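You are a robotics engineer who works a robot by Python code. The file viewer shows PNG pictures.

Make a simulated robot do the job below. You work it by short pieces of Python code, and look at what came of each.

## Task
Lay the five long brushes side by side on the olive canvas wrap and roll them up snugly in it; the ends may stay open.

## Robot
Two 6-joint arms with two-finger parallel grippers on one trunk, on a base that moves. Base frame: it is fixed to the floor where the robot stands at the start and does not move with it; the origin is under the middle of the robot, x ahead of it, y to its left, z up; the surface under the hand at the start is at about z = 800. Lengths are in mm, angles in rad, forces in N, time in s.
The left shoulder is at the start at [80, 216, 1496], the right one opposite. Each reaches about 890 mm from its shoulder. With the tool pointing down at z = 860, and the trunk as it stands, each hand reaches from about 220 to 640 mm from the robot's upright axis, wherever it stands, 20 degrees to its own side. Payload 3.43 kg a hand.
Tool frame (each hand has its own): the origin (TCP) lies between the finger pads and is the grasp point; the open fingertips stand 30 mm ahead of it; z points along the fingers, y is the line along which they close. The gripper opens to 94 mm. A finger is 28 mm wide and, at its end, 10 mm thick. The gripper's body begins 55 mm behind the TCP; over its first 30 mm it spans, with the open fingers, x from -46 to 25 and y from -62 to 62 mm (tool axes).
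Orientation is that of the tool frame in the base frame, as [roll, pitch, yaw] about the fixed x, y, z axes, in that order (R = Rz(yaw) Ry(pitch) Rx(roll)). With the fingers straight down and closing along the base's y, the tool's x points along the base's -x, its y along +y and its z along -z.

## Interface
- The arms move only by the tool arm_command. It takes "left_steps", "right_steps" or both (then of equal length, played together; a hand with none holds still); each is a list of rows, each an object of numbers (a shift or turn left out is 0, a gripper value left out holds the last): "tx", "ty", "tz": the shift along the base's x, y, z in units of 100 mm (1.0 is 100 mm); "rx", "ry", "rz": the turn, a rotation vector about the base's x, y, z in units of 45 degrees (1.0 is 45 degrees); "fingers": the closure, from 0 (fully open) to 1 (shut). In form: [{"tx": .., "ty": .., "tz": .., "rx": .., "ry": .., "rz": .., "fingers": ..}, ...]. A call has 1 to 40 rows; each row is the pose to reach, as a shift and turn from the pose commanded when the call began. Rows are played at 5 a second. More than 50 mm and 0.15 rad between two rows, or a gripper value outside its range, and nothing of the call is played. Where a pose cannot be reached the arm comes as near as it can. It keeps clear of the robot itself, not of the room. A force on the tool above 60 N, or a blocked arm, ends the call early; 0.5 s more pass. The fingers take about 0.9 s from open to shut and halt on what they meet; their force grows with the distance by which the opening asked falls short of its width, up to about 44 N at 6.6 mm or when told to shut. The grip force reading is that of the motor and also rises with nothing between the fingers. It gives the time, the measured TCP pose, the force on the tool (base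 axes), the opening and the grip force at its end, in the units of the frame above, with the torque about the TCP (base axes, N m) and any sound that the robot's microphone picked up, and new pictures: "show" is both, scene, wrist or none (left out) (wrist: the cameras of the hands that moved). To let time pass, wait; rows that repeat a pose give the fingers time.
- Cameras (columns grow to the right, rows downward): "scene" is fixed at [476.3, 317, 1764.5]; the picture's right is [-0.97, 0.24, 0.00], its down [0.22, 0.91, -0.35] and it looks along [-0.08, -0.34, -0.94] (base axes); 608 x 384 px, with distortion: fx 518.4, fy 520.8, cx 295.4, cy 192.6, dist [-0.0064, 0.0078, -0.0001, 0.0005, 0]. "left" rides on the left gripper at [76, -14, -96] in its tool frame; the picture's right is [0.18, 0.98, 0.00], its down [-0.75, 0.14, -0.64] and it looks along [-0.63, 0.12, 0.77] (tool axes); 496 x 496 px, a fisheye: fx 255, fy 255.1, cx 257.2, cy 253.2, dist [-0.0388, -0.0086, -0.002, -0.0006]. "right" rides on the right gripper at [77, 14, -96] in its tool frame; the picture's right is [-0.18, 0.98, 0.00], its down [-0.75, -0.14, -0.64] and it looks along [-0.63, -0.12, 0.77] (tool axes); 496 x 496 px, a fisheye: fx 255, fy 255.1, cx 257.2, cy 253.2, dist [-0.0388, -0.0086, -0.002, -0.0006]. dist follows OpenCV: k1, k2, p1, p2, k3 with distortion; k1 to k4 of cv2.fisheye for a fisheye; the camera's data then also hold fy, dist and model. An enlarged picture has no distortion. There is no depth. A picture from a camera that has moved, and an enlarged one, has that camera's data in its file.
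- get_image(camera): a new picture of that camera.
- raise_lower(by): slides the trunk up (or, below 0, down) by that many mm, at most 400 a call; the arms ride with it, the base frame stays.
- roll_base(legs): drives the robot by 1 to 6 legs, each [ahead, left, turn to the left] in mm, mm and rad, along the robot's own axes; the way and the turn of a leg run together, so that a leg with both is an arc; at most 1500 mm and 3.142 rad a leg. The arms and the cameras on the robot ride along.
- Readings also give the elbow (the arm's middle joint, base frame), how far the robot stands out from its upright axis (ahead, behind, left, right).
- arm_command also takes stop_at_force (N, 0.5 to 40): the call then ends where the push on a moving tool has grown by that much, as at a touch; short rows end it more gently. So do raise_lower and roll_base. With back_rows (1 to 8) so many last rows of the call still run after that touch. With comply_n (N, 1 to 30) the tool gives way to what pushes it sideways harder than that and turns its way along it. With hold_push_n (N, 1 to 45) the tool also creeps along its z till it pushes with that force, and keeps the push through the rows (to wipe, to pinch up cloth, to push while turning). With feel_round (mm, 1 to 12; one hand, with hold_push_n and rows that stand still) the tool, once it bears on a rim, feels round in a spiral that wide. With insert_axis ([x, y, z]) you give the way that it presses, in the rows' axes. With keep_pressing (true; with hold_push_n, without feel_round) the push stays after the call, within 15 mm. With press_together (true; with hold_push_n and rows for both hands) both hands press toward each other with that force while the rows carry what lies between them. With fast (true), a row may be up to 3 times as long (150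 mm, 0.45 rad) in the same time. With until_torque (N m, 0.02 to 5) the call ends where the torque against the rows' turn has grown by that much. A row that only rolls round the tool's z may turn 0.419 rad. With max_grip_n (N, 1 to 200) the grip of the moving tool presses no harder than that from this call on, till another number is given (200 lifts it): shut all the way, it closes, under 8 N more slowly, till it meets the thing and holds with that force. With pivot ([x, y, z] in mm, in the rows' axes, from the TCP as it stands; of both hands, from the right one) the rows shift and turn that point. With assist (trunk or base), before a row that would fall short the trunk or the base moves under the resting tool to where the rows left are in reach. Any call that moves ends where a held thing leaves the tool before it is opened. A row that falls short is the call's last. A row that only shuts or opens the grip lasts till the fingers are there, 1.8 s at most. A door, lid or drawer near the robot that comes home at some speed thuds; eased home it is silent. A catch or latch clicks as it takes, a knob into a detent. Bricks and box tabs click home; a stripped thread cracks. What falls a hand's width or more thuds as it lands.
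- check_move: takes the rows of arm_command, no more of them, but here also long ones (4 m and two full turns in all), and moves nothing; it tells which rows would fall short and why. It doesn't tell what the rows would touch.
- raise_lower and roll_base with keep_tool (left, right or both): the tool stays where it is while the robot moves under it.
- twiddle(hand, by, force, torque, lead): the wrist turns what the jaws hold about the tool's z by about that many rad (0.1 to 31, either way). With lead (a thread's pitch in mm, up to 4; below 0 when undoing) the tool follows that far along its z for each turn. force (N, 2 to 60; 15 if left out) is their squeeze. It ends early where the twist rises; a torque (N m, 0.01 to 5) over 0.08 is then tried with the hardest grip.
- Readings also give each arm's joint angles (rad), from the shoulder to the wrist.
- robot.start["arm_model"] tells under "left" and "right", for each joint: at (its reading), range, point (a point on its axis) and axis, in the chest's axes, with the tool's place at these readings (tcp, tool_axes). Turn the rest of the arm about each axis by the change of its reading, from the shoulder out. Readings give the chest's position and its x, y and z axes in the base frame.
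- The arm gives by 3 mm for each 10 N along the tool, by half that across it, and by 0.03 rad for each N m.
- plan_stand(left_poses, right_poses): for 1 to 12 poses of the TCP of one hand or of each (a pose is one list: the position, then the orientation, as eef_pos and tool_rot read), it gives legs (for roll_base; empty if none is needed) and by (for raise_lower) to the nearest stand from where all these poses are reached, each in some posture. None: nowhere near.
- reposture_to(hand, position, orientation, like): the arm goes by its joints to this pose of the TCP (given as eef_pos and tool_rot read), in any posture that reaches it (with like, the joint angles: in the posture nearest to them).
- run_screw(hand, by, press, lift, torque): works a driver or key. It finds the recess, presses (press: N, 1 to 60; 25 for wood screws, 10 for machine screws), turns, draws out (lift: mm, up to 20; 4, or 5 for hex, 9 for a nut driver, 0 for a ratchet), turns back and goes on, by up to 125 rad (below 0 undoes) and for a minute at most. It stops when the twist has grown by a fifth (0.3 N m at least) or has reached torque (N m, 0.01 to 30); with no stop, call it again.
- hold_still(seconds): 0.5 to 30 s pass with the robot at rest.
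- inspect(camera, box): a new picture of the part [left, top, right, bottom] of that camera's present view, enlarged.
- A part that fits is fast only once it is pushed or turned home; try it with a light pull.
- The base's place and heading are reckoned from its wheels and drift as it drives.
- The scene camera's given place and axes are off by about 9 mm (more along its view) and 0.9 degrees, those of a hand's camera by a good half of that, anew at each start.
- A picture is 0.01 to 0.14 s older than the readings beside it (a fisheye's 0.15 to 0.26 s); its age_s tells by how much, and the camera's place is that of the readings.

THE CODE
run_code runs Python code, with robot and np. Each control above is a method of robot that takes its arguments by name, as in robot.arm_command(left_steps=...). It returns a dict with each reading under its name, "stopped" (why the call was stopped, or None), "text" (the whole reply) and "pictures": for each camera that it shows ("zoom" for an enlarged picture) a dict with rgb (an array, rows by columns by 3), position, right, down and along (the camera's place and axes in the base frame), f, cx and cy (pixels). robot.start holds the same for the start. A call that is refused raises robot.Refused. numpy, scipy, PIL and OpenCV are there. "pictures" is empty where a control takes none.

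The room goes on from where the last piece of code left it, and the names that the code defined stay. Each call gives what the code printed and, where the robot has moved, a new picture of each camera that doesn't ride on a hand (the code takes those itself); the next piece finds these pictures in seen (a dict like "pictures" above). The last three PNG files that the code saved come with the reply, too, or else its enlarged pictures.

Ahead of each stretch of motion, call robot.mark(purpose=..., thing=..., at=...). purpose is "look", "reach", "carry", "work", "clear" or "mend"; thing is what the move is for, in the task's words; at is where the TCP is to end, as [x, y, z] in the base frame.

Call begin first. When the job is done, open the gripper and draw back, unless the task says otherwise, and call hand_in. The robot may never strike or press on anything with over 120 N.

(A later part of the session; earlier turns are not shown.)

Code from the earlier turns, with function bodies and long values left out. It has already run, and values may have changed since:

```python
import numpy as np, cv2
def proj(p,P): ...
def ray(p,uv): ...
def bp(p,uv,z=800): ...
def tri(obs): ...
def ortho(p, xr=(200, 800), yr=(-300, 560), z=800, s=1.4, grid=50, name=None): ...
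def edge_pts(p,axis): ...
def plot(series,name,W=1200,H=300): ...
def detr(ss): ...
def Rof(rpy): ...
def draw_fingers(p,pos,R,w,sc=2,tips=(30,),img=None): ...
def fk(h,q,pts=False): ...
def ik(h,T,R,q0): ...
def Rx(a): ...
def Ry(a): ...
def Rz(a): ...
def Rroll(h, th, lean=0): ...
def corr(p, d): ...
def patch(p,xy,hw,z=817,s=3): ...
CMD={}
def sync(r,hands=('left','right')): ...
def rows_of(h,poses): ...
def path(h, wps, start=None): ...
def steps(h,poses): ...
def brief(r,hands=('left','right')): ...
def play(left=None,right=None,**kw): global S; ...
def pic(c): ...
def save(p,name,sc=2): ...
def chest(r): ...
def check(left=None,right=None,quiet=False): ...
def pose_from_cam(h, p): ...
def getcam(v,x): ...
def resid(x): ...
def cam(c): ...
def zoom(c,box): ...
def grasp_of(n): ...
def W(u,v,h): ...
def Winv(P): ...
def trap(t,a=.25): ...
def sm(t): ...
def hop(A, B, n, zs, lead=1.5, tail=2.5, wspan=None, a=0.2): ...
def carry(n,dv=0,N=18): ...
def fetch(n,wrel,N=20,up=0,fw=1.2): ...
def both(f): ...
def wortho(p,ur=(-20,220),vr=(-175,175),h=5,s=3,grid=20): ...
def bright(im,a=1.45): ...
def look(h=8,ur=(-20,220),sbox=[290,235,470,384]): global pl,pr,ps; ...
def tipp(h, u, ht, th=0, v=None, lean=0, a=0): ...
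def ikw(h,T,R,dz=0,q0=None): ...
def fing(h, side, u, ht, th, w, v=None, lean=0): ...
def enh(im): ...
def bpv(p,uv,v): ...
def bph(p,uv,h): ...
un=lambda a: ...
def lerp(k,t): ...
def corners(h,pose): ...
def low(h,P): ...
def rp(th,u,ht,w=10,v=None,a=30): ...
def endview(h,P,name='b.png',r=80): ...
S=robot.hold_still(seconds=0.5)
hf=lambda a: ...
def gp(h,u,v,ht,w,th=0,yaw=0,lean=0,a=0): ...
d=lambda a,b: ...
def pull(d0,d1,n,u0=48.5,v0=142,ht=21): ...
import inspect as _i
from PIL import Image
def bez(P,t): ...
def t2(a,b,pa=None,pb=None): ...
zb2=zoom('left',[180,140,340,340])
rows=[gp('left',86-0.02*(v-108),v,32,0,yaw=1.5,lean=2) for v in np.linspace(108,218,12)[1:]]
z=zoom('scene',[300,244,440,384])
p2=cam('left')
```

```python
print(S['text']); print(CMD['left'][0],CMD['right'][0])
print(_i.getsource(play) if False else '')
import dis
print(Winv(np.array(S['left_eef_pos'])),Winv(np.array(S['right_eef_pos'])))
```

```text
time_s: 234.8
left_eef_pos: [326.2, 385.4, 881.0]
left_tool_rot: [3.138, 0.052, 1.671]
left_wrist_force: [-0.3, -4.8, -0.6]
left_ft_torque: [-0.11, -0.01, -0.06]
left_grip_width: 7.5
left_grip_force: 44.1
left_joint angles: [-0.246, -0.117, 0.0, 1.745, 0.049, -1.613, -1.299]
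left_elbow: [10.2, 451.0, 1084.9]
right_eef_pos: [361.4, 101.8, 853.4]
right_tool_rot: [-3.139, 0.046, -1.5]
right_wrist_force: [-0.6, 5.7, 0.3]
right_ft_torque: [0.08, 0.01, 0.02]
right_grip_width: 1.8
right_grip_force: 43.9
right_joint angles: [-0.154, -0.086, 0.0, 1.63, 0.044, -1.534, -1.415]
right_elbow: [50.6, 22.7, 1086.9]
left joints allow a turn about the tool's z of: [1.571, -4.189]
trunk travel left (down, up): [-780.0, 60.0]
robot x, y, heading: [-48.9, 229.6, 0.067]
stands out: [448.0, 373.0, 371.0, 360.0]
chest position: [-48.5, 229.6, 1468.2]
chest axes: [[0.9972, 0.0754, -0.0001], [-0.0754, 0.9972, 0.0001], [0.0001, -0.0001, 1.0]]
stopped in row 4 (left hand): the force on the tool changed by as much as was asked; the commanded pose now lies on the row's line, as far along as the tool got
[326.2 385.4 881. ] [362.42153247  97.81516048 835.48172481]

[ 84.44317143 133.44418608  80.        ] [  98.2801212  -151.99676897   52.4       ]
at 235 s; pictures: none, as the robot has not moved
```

```python
CMD['right'][0]=CMD['right'][0]+np.array([0,0,17.8])
u,v,hh=Winv(CMD['left'][0]); print(u,v,hh)
rows=[gp('left',85.5,vv,50-(vv-132)*0.4,0,yaw=1.5,lean=2) for vv in np.linspace(132,152,6)[1:]]
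rows.append(rows[-1])
if check(left=rows):
    r=play(left=rows)
print(S['right_wrist_force'],S['right_eef_pos'])
z=zoom('scene',[300,244,440,384])
Image.fromarray(bright(z['rgb'])).resize((1000,1000),Image.LANCZOS).save('a.png')
```

```text
84.44317142715367 133.4441860828876 80.0
check 6 [(4.3, 0.017)] every row is in reach
t 236.4 stopped: None chest z 1468.2
  left [326.3, 401.2, 873.9] err [ 0.5 -3.8  0.9] [-0.023 -0.002 -0.   ] w 7.5 gf 43.7 F [2.6, -22.6, -0.1] q [-0.2, -0.12, 0.0, 1.72, 0.06, -1.59, -1.35]
  | left joints allow a turn about the tool's z of: [1.571, -4.363]
[-2.0, 22.0, 0.4] [362.9, 106.5, 854.9]
at 237 s; pictures: scene, a.png
```

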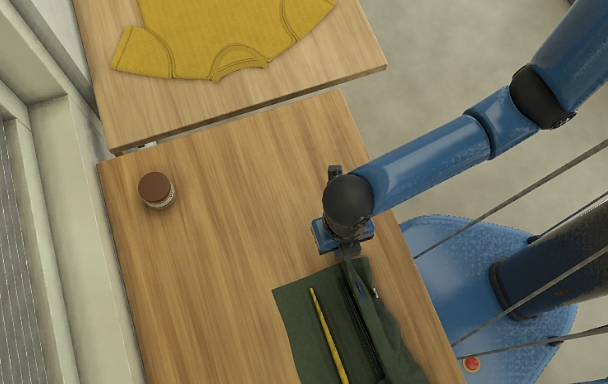

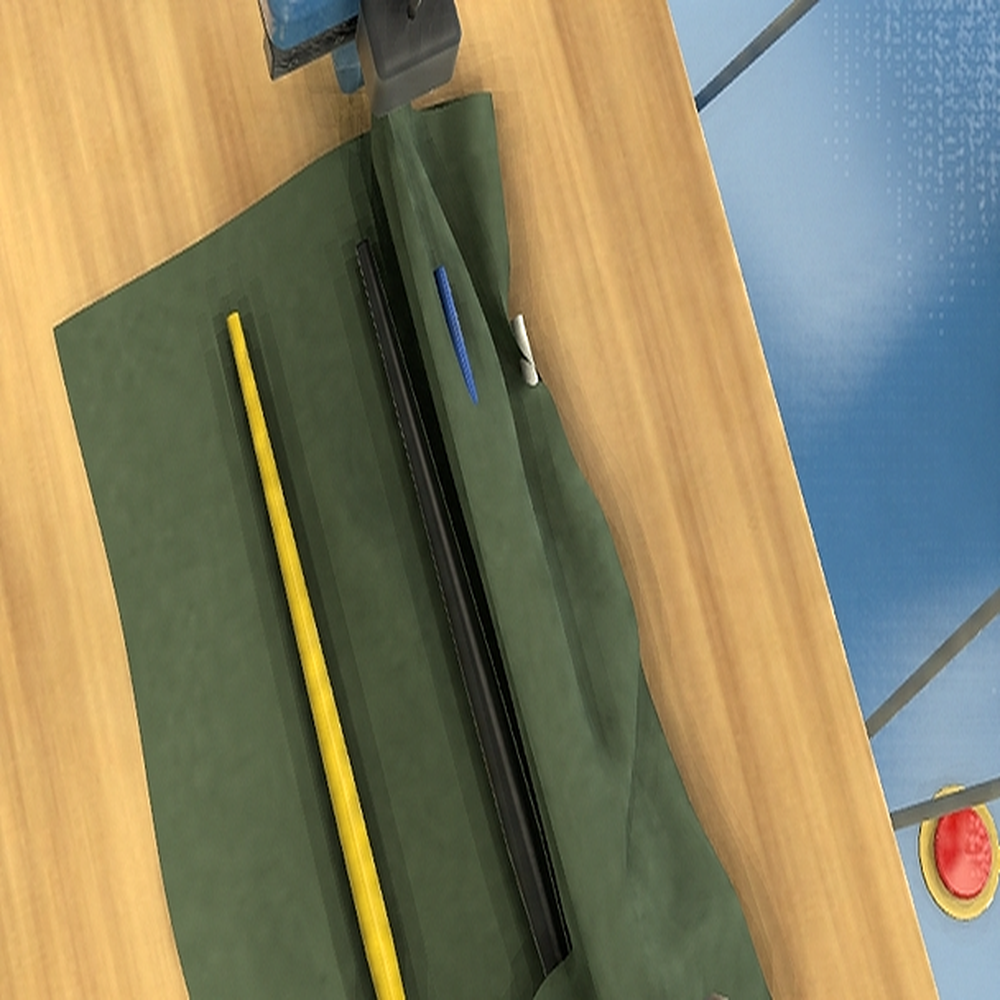

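```python
p2=cam('left')
Image.fromarray(bright(p2['rgb'])).resize((992,992),Image.LANCZOS).save('b.png')
zb2=zoom('left',[170,150,340,340])
Image.fromarray(bright(zb2['rgb'])).resize((992,992),Image.LANCZOS).save('c.png')
z=zoom('scene',[360,324,440,384])
Image.fromarray(bright(z['rgb'])).resize((1200,900),Image.LANCZOS).save('a.png')
```

```text
at 238 s; pictures: b.png, c.png, a.png
```

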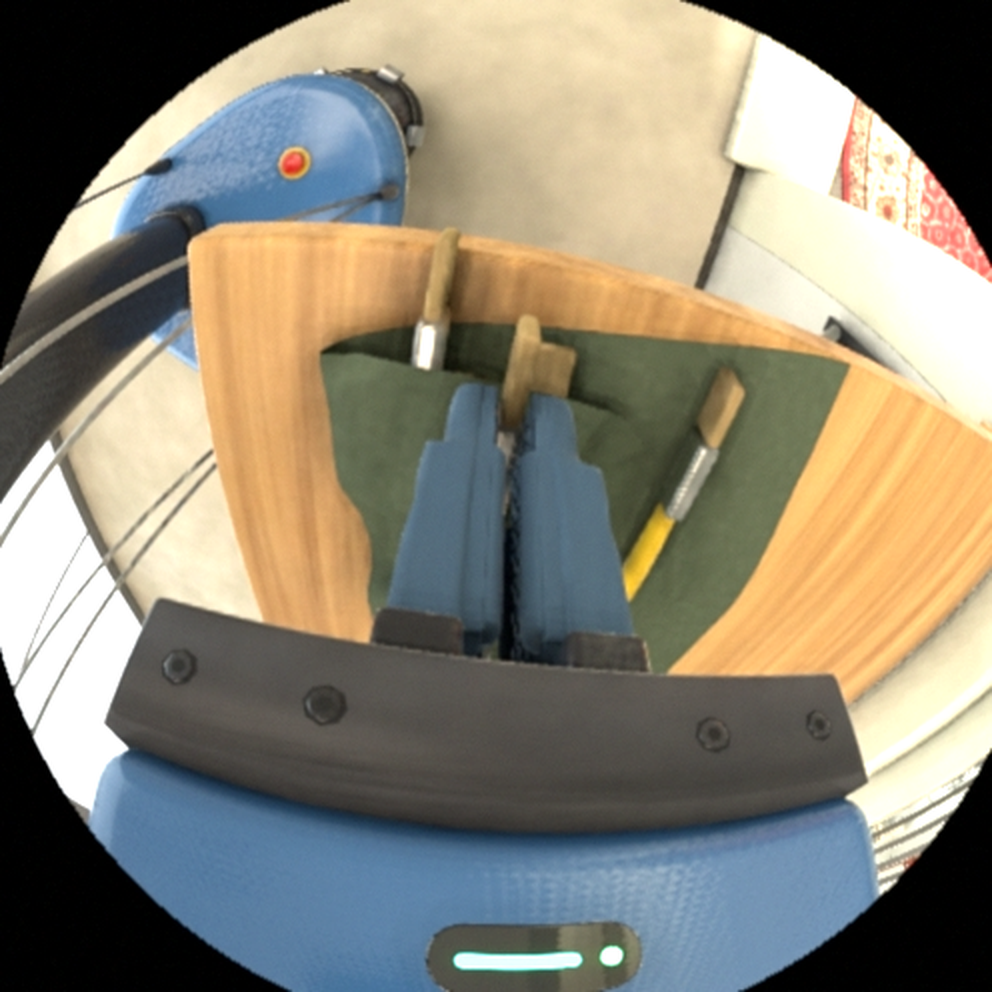

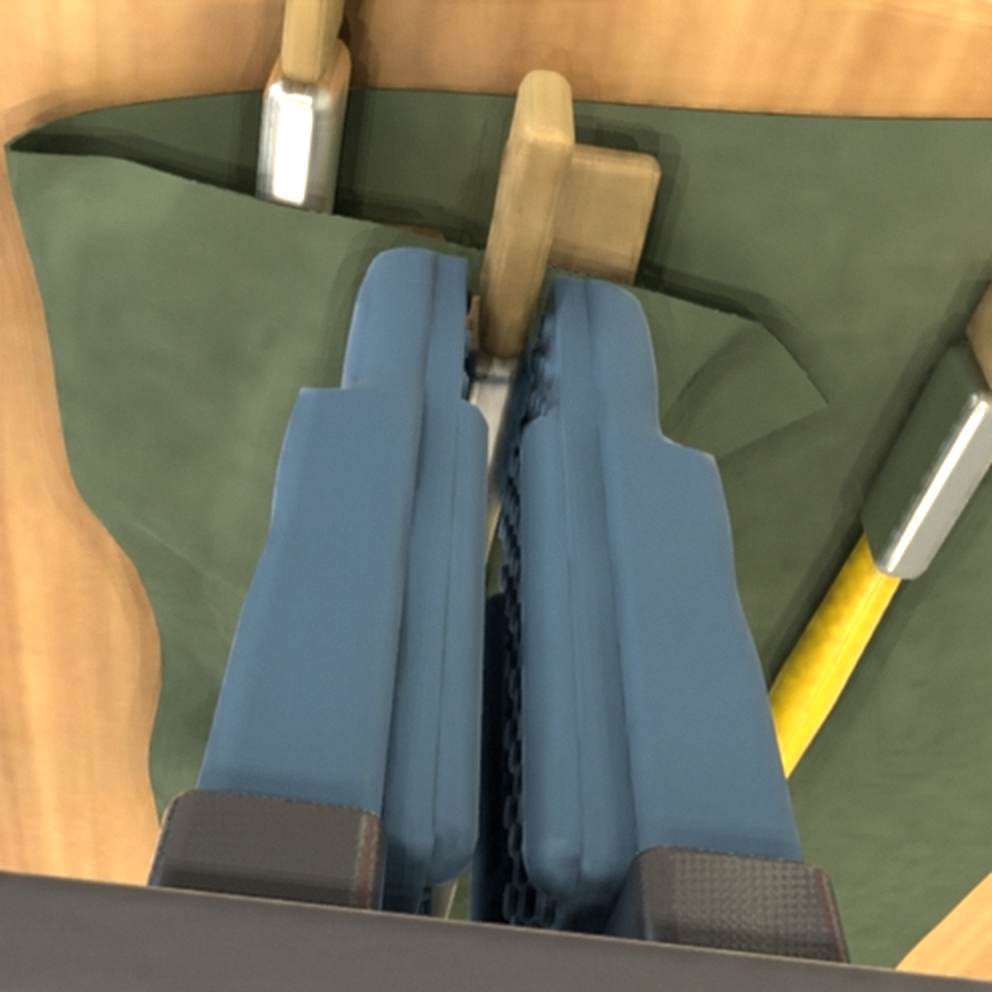

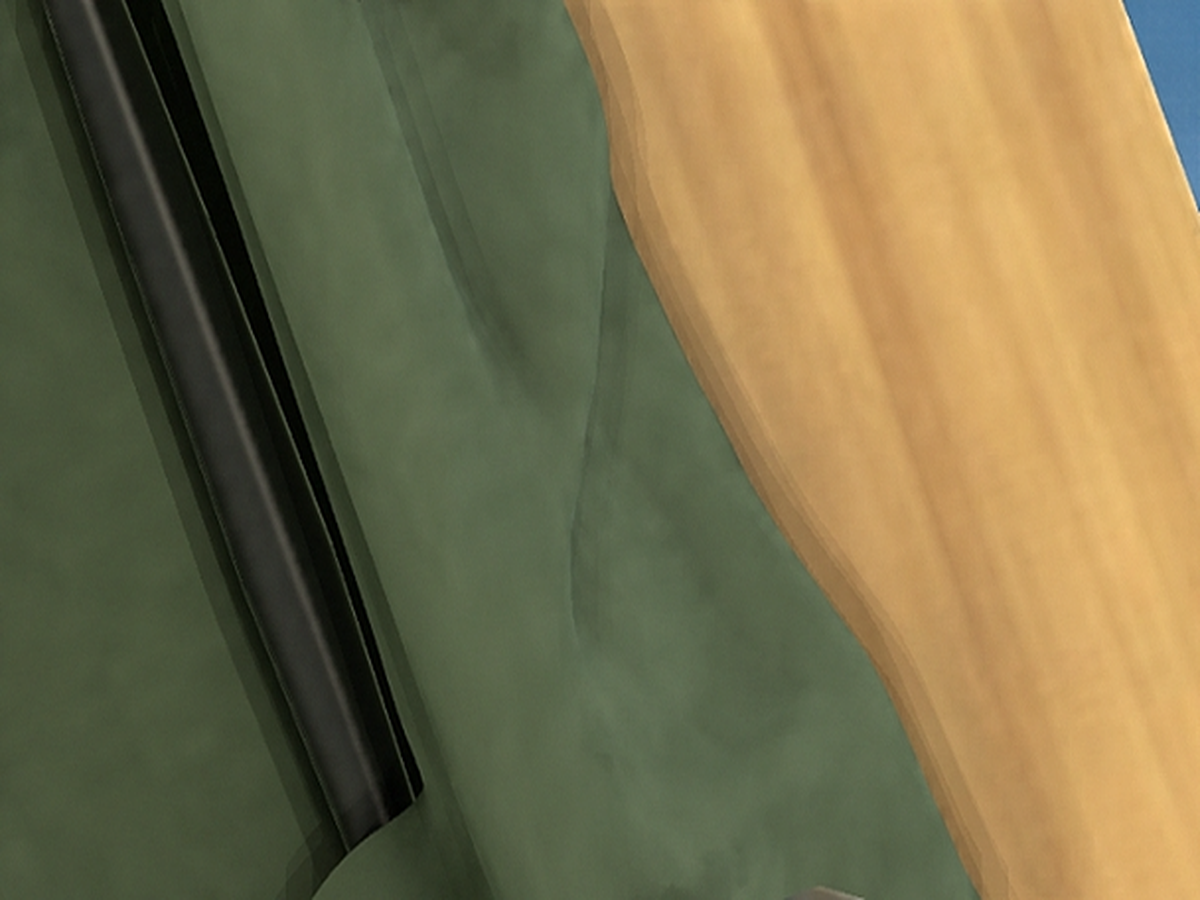

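```python
L=[];R=[]
for s in [0.08,0.25,0.5,0.75,0.92,1,1]:
    L.append(gp('left',85.5,152-12*min(1,s*2.2),42,0,yaw=1.5,lean=2))
    R.append(gp('right',99-17*s,-155+14*s*s,22.3+70*s,0,lean=2))
if check(left=L,right=R):
    robot.mark(purpose='mend',thing='blue brush',at=[float(x) for x in L[-1][0]])
    r=play(left=L,right=R)
z=zoom('scene',[300,244,440,384])
Image.fromarray(bright(z['rgb'])).resize((1000,1000),Image.LANCZOS).save('a.png')
p2=cam('left')
Image.fromarray(bright(p2['rgb'])).resize((992,992),Image.LANCZOS).save('b.png')
p3=cam('right')
Image.fromarray(bright(p3['rgb'])).resize((992,992),Image.LANCZOS).save('c.png')
```

```text
check 7 [(5.4, 0.0), (18.5, 0.0)] every row is in reach
t 239.2 stopped: None chest z 1468.2
  left [327.5, 394.6, 873.3] err [0.8 1.5 0.3] [0.006 0.004 0.006] w 7.5 gf 43.6 F [0.3, -0.8, 0.2] q [-0.23, -0.11, 0.0, 1.71, 0.03, -1.6, -1.31]
  right [342.5, 112.2, 924.4] err [-1.9  1.7  1.1] [ 0.005 -0.002 -0.003] w 1.8 gf 44.5 F [-0.6, 0.5, -0.3] q [-0.21, -0.13, 0.0, 1.9, 0.04, -1.75, -1.35]
  | left joints allow a turn about the tool's z of: [1.571, -4.189]
  | right joints allow a turn about the tool's z of: [4.363, -1.571]
at 239 s; pictures: scene, a.png, b.png, c.png
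```

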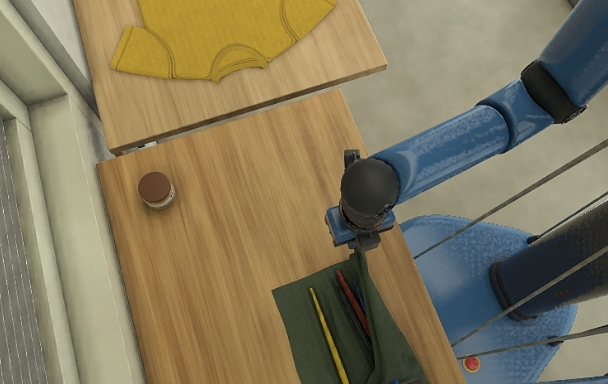

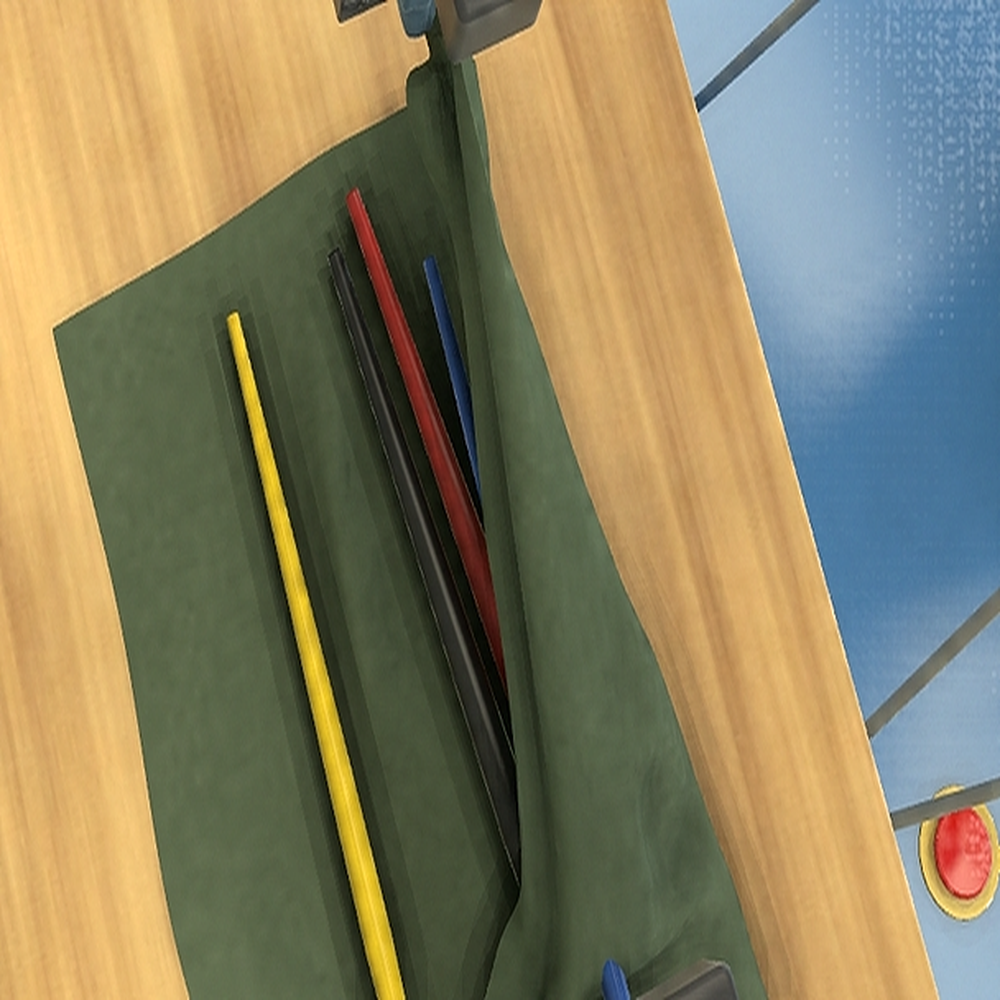

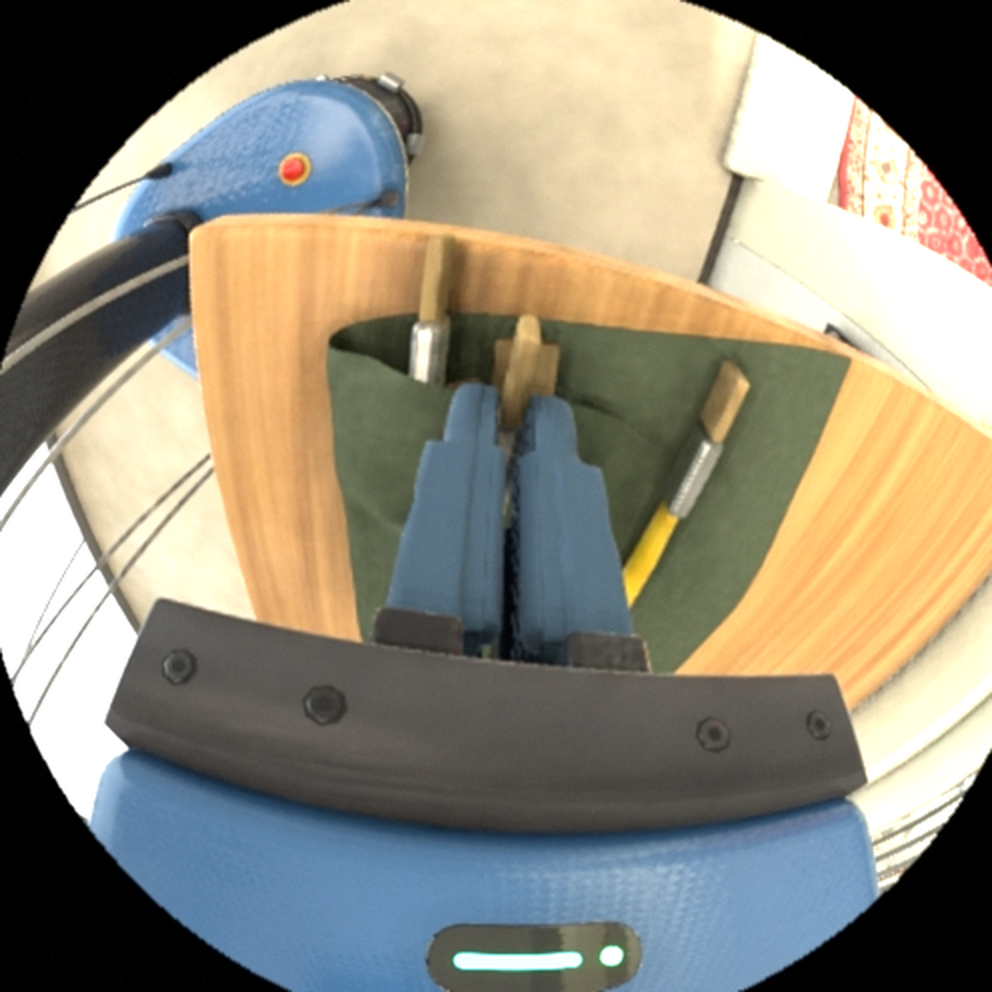

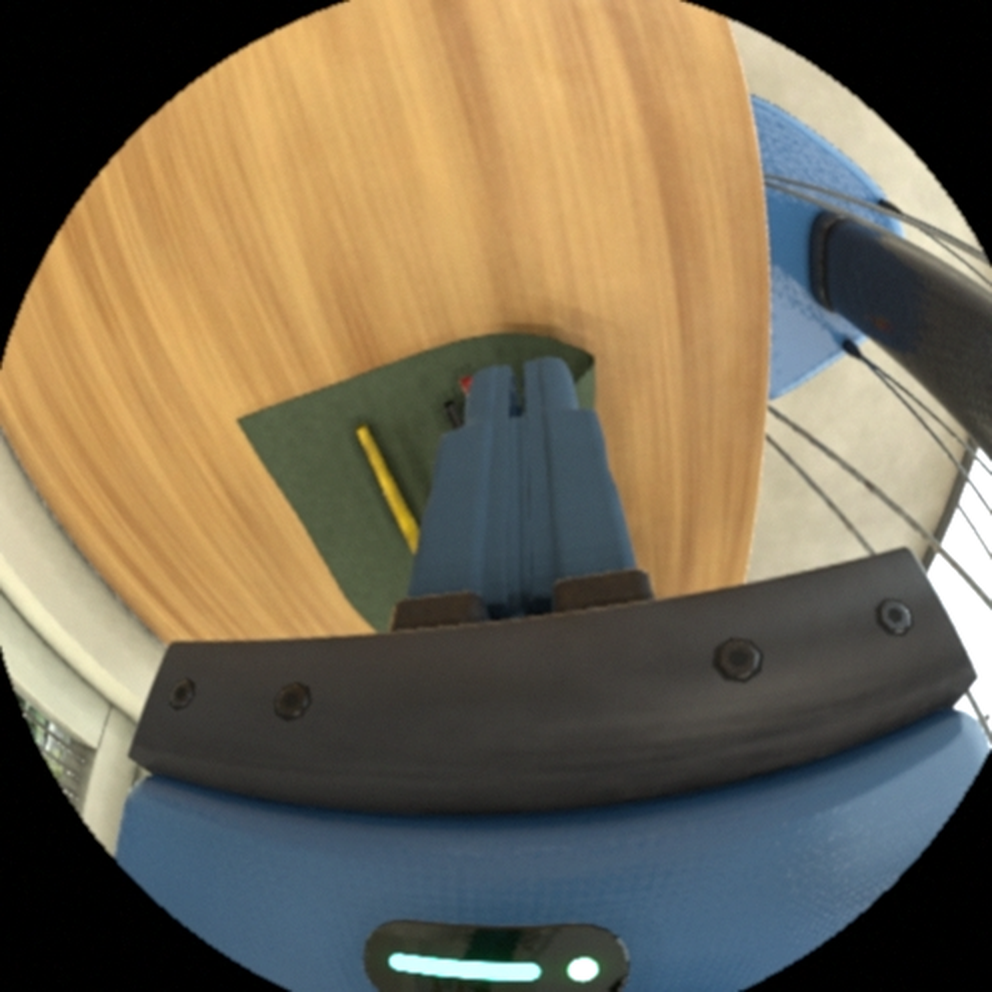

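```python
XC=np.array([86.5,98.0])
def bl(yaw,d,h=42,X=XC,lean=2):
    y=np.radians(yaw)
    return gp('left',X[0]-d*np.sin(y),X[1]+d*np.cos(y),h,0,yaw=yaw,lean=lean)
L=[bl(1.5+36.5*s,42,42+4*s) for s in [0.08,0.25,0.45,0.65,0.85,1]]
L+=[bl(38,42+d,46) for d in [4,8,12,16,16]]
if check(left=L):
    r=play(left=L)
print(S['right_wrist_force'],S['left_ft_torque'])
z=zoom('scene',[290,244,430,384])
Image.fromarray(bright(z['rgb'])).resize((1000,1000),Image.LANCZOS).save('a.png')
p2=cam('left')
Image.fromarray(bright(p2['rgb'])).resize((992,992),Image.LANCZOS).save('b.png')
```

```text
check 11 [(5.5, 0.127)] every row is in reach
t 241.6 stopped: None chest z 1468.2
  left [291.6, 393.9, 877.3] err [0.4 0.  0.3] [0.003 0.004 0.005] w 7.5 gf 44.1 F [-0.2, -1.1, -0.4] q [-0.26, -0.22, 0.0, 1.83, 0.02, -1.59, -0.65]
  | left joints allow a turn about the tool's z of: [2.269, -3.665]
[-0.2, 2.3, -0.6] [-0.05, 0.01, -0.06]
at 242 s; pictures: scene, a.png, b.png
```

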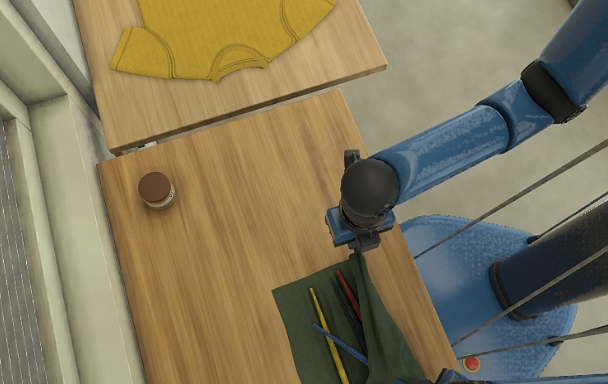

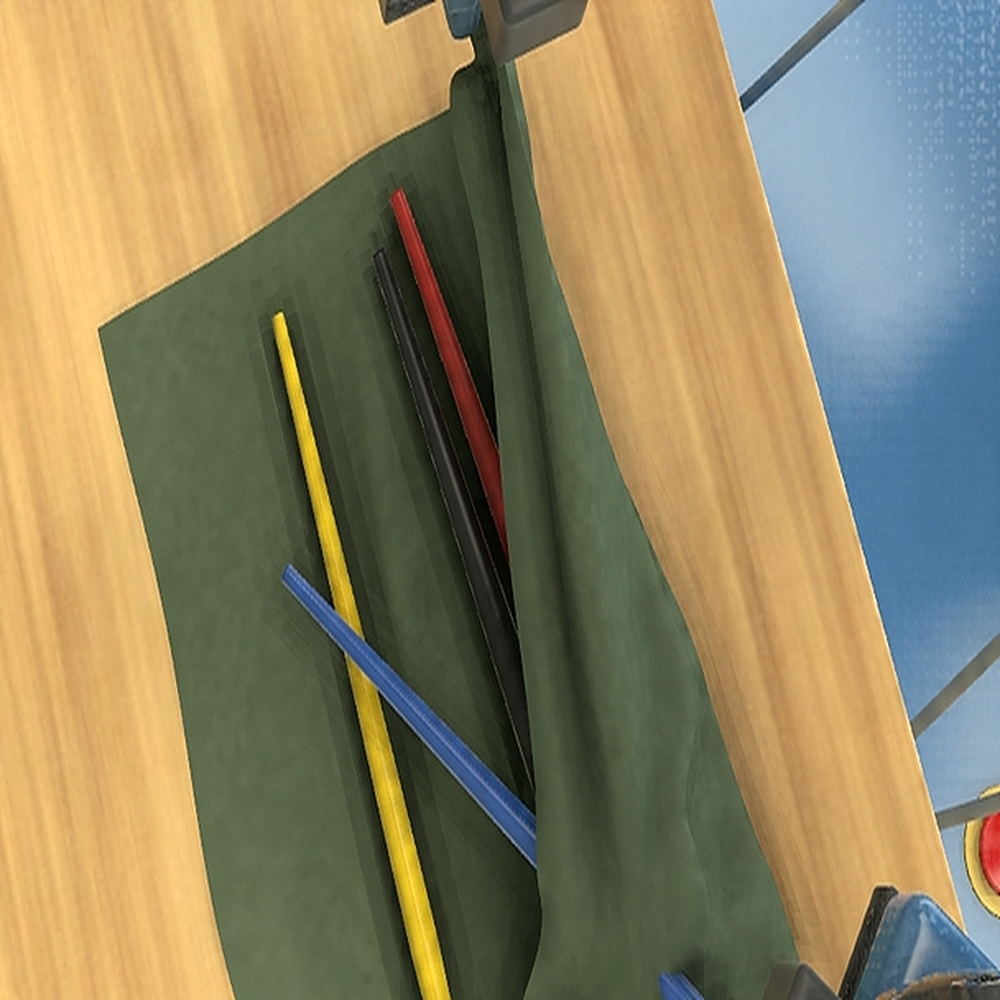

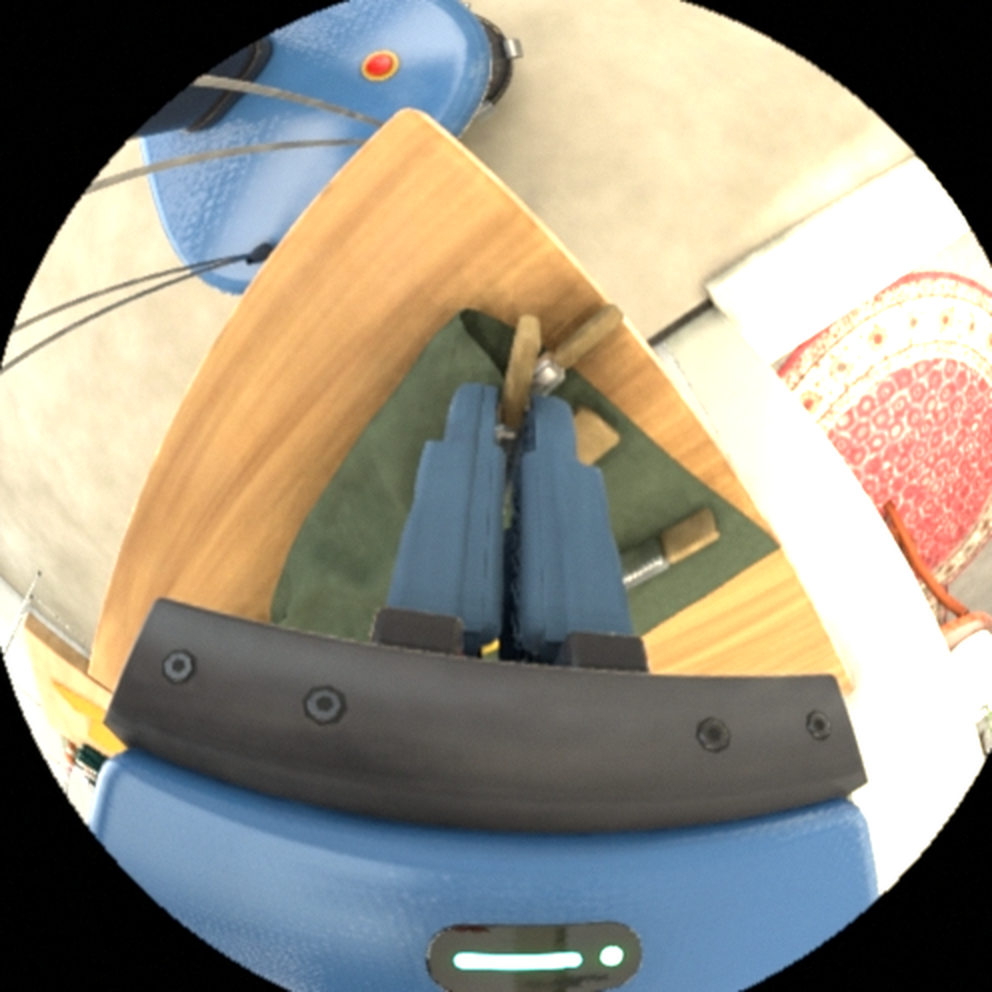

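```python
L=[bl(38,58+d,46) for d in [3,7,11,15,18,18]]
if check(left=L):
    r=play(left=L)
print(S['right_wrist_force'],S['left_ft_torque'])
f=np.linalg.norm(S['left_wrist_force'])
if f<5:
    L=[bl(38,76+d,46) for d in [4,9,14,19,24,24]]
    if check(left=L): r=play(left=L)
    print(S['right_wrist_force'],S['left_ft_torque'])
z=zoom('scene',[290,244,430,384])
Image.fromarray(bright(z['rgb'])).resize((1000,1000),Image.LANCZOS).save('a.png')
p2=cam('left')
Image.fromarray(bright(p2['rgb'])).resize((992,992),Image.LANCZOS).save('b.png')
```

```text
check 6 [(4.0, 0.0)] every row is in reach
t 242.9 stopped: None chest z 1468.2
  left [279.1, 408.2, 877.0] err [0. 1. 0.] [0.    0.004 0.002] w 7.5 gf 43.6 F [-0.2, -0.6, 0.7] q [-0.21, -0.26, 0.0, 1.86, 0.02, -1.58, -0.69]
  | left joints allow a turn about the tool's z of: [2.269, -3.665]
[0.1, 2.0, -0.3] [-0.08, 0.01, -0.09]
check 6 [(5.0, 0.0)] every row is in reach
t 244.4 stopped: None chest z 1468.2
  left [262.7, 426.1, 877.4] err [-0.2  1.2  0.4] [-0.     0.003  0.002] w 7.5 gf 43.9 F [-0.1, -1.3, -0.4] q [-0.15, -0.31, 0.0, 1.9, 0.02, -1.57, -0.76]
  | left joints allow a turn about the tool's z of: [2.269, -3.665]
[-0.9, 2.1, -1.2] [-0.08, -0.02, -0.1]
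at 245 s; pictures: scene, a.png, b.png
```

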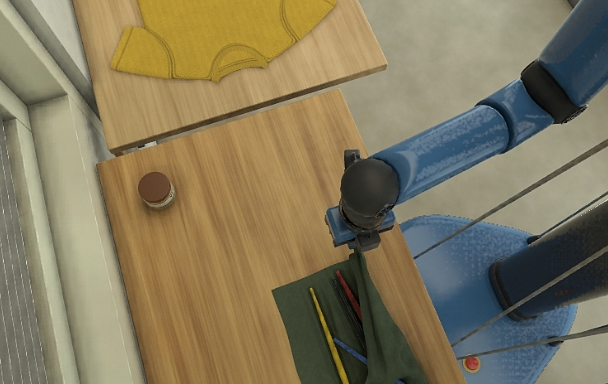

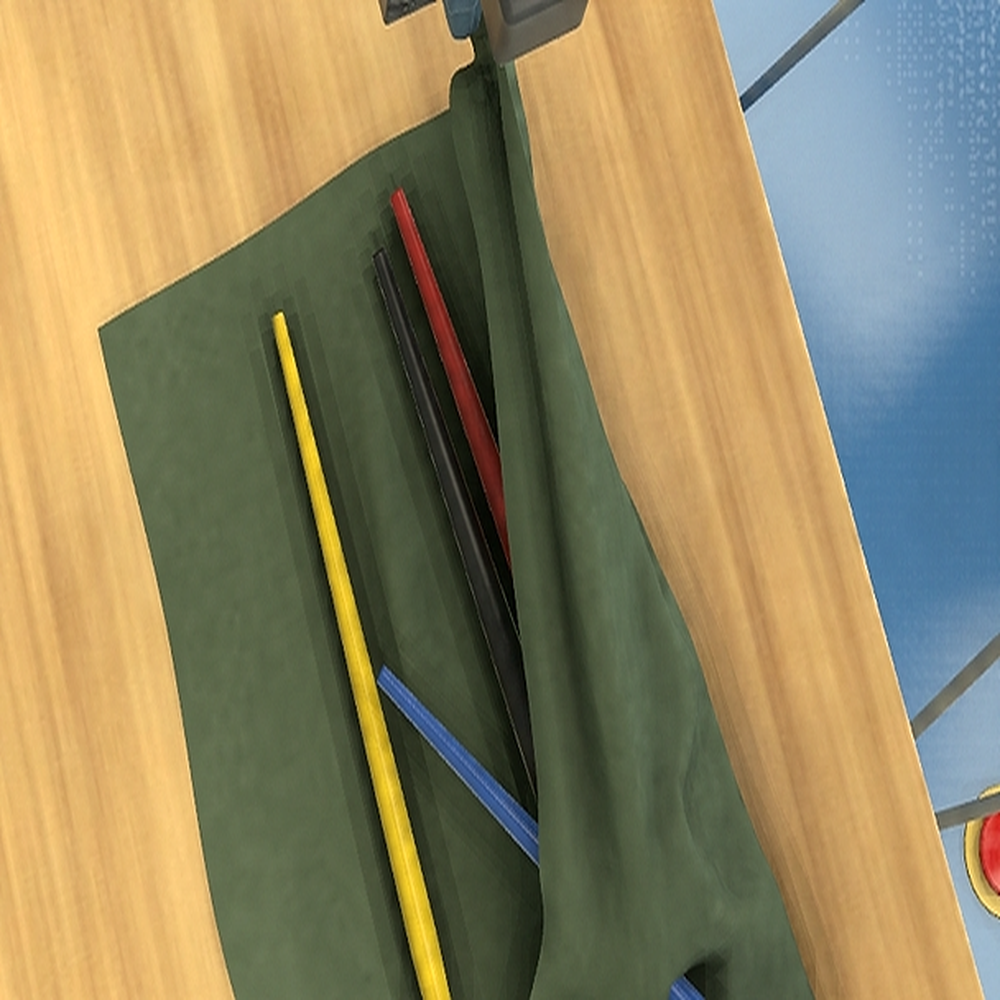

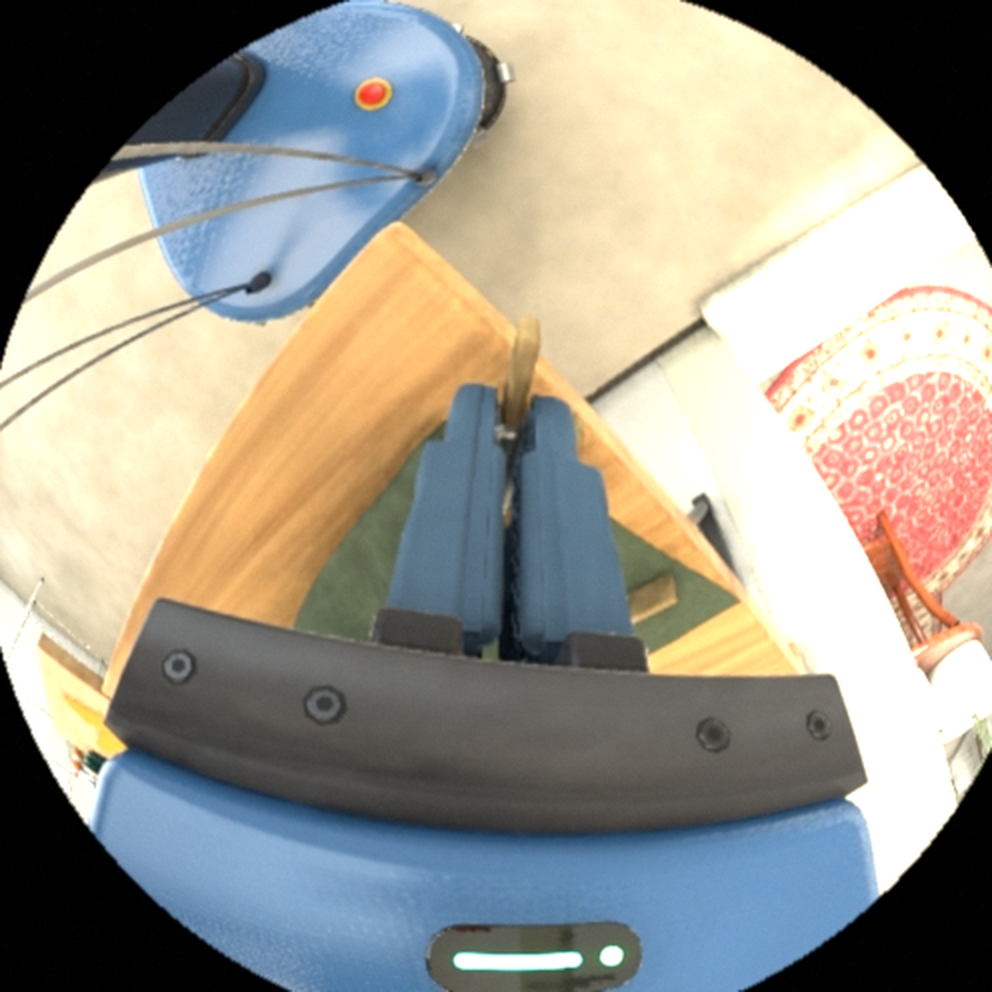

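```python
ds=[105,114,126,140,155,170,185,200,214,226,235,240,240]
L=[bl(38,d,46+max(0,d-200)*0.2) for d in ds]
if check(left=L):
    robot.mark(purpose='mend',thing='blue brush',at=[float(x) for x in L[-1][0]])
    r=play(left=L)
print(S['right_wrist_force'],S['left_ft_torque'])
z=zoom('scene',[290,244,430,384])
Image.fromarray(bright(z['rgb'])).resize((1000,1000),Image.LANCZOS).save('a.png')
p2=cam('left')
Image.fromarray(bright(p2['rgb'])).resize((992,992),Image.LANCZOS).save('b.png')
```

```text
check 13 [(15.0, 0.0)] left hand would fall short: row 10, 11, 12, 13 (row 10: the arm would meet the robot's body; short by 7.0 mm and 0.0 rad; no clear posture reaches the last pose from here; it does with the base 71.0 mm ahead and 71.0 to the left; it does with the tool turned by [0.017, 0.262, 0.0] rad about the base axes; with assist the robot looks for a place from which the rows are in reach)
[-0.9, 2.1, -1.2] [-0.08, -0.02, -0.1]
at 247 s; pictures: scene, a.png, b.png
```

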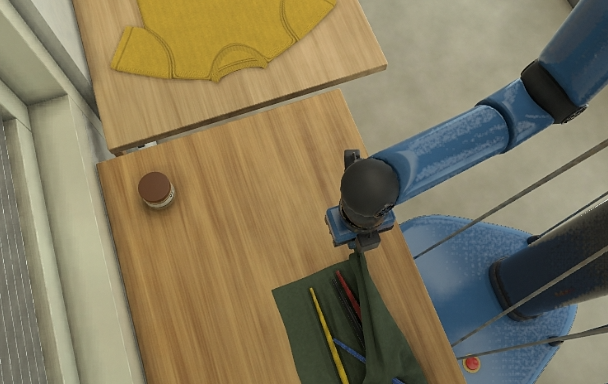

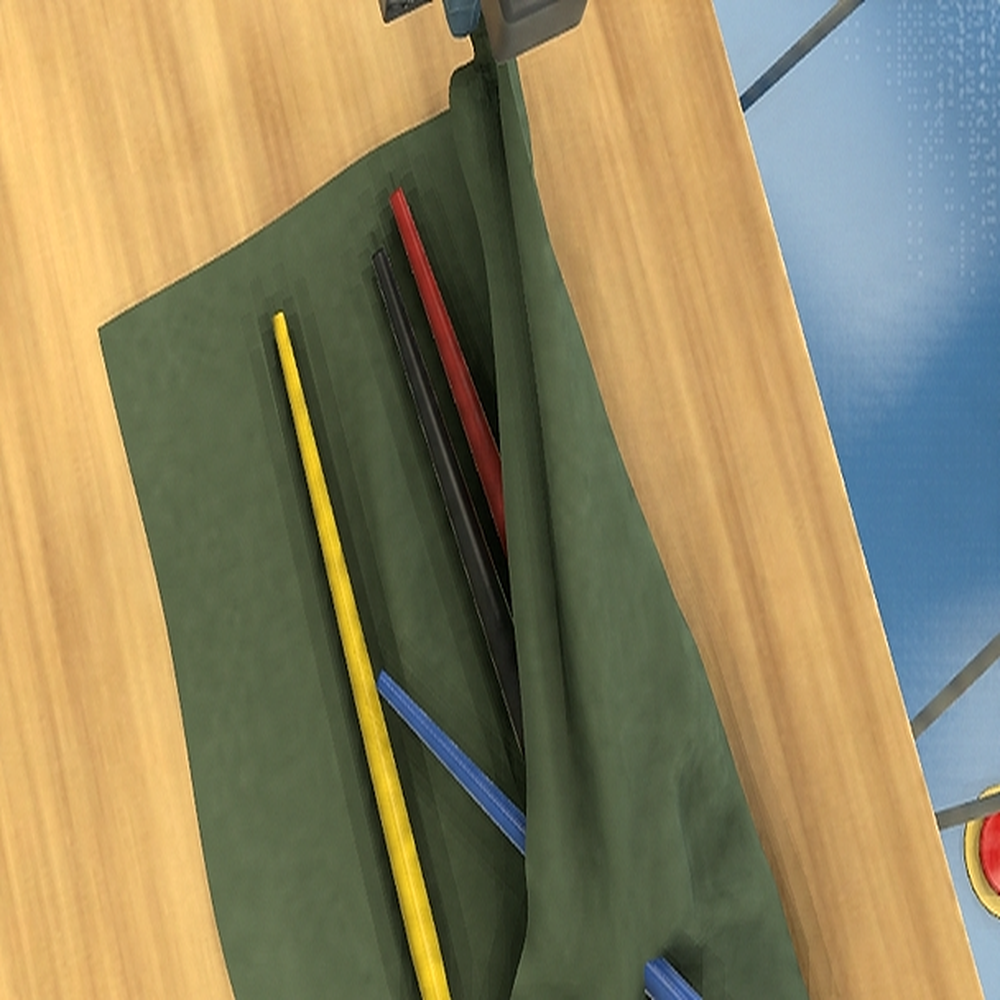

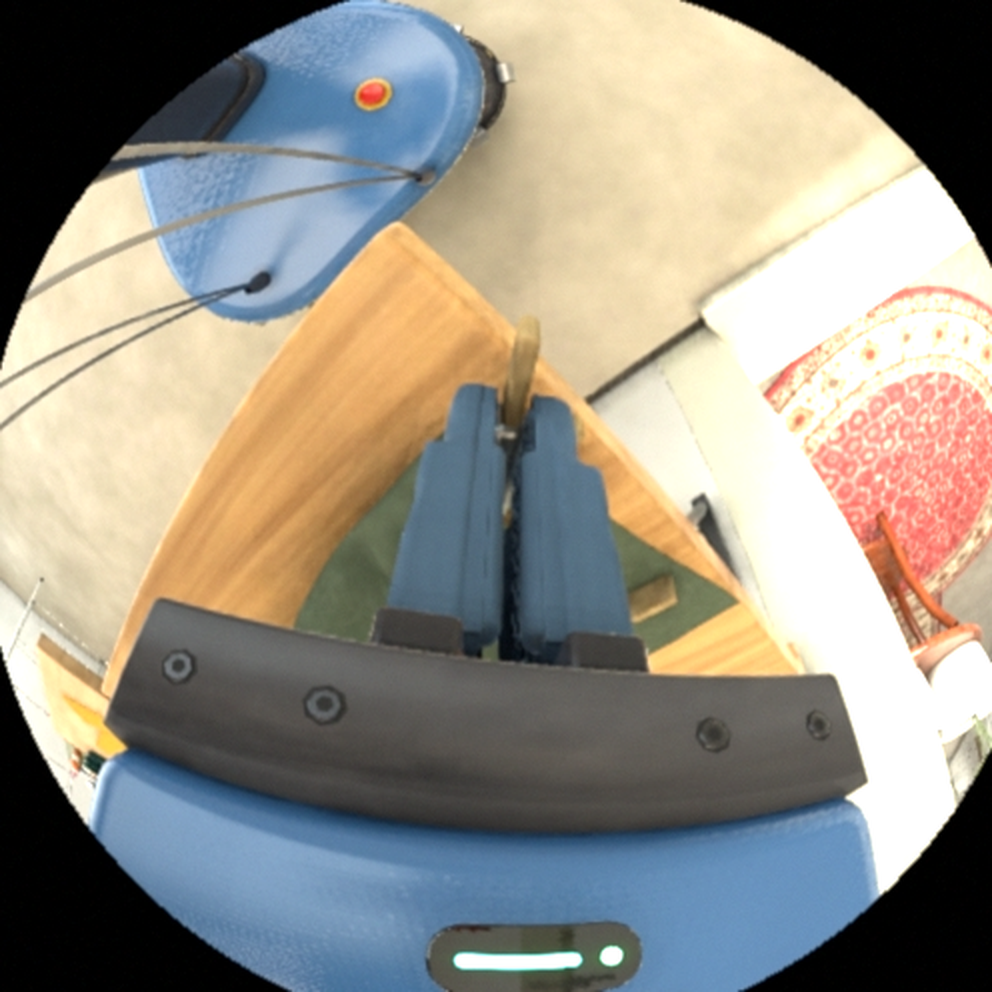

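```python
ds=[105,114,126,140,155,170,185,200,214,226,235,240,240]
L=[bl(np.interp(d,[130,240],[38,20]),d,46+max(0,d-200)*0.2) for d in ds]
if check(left=L):
    robot.mark(purpose='mend',thing='blue brush',at=[float(x) for x in L[-1][0]])
    r=play(left=L)
print(S['right_wrist_force'],S['left_ft_torque'])
z=zoom('scene',[290,244,430,384])
Image.fromarray(bright(z['rgb'])).resize((1000,1000),Image.LANCZOS).save('a.png')
p2=cam('left')
Image.fromarray(bright(p2['rgb'])).resize((992,992),Image.LANCZOS).save('b.png')
```

```text
check 13 [(17.1, 0.043)] every row is in reach
t 249.7 stopped: None chest z 1468.2
  left [231.8, 571.8, 885.2] err [0.1 1.9 0.2] [0.006 0.003 0.007] w 7.5 gf 43.9 F [0.5, 0.5, -0.3] q [0.46, -0.3, 0.0, 1.92, 0.03, -1.62, -1.68]
  | left joints allow a turn about the tool's z of: [1.222, -4.538]
[-0.5, -0.5, -1.0] [0.0, 0.03, -0.04]
at 250 s; pictures: scene, a.png, b.png
```

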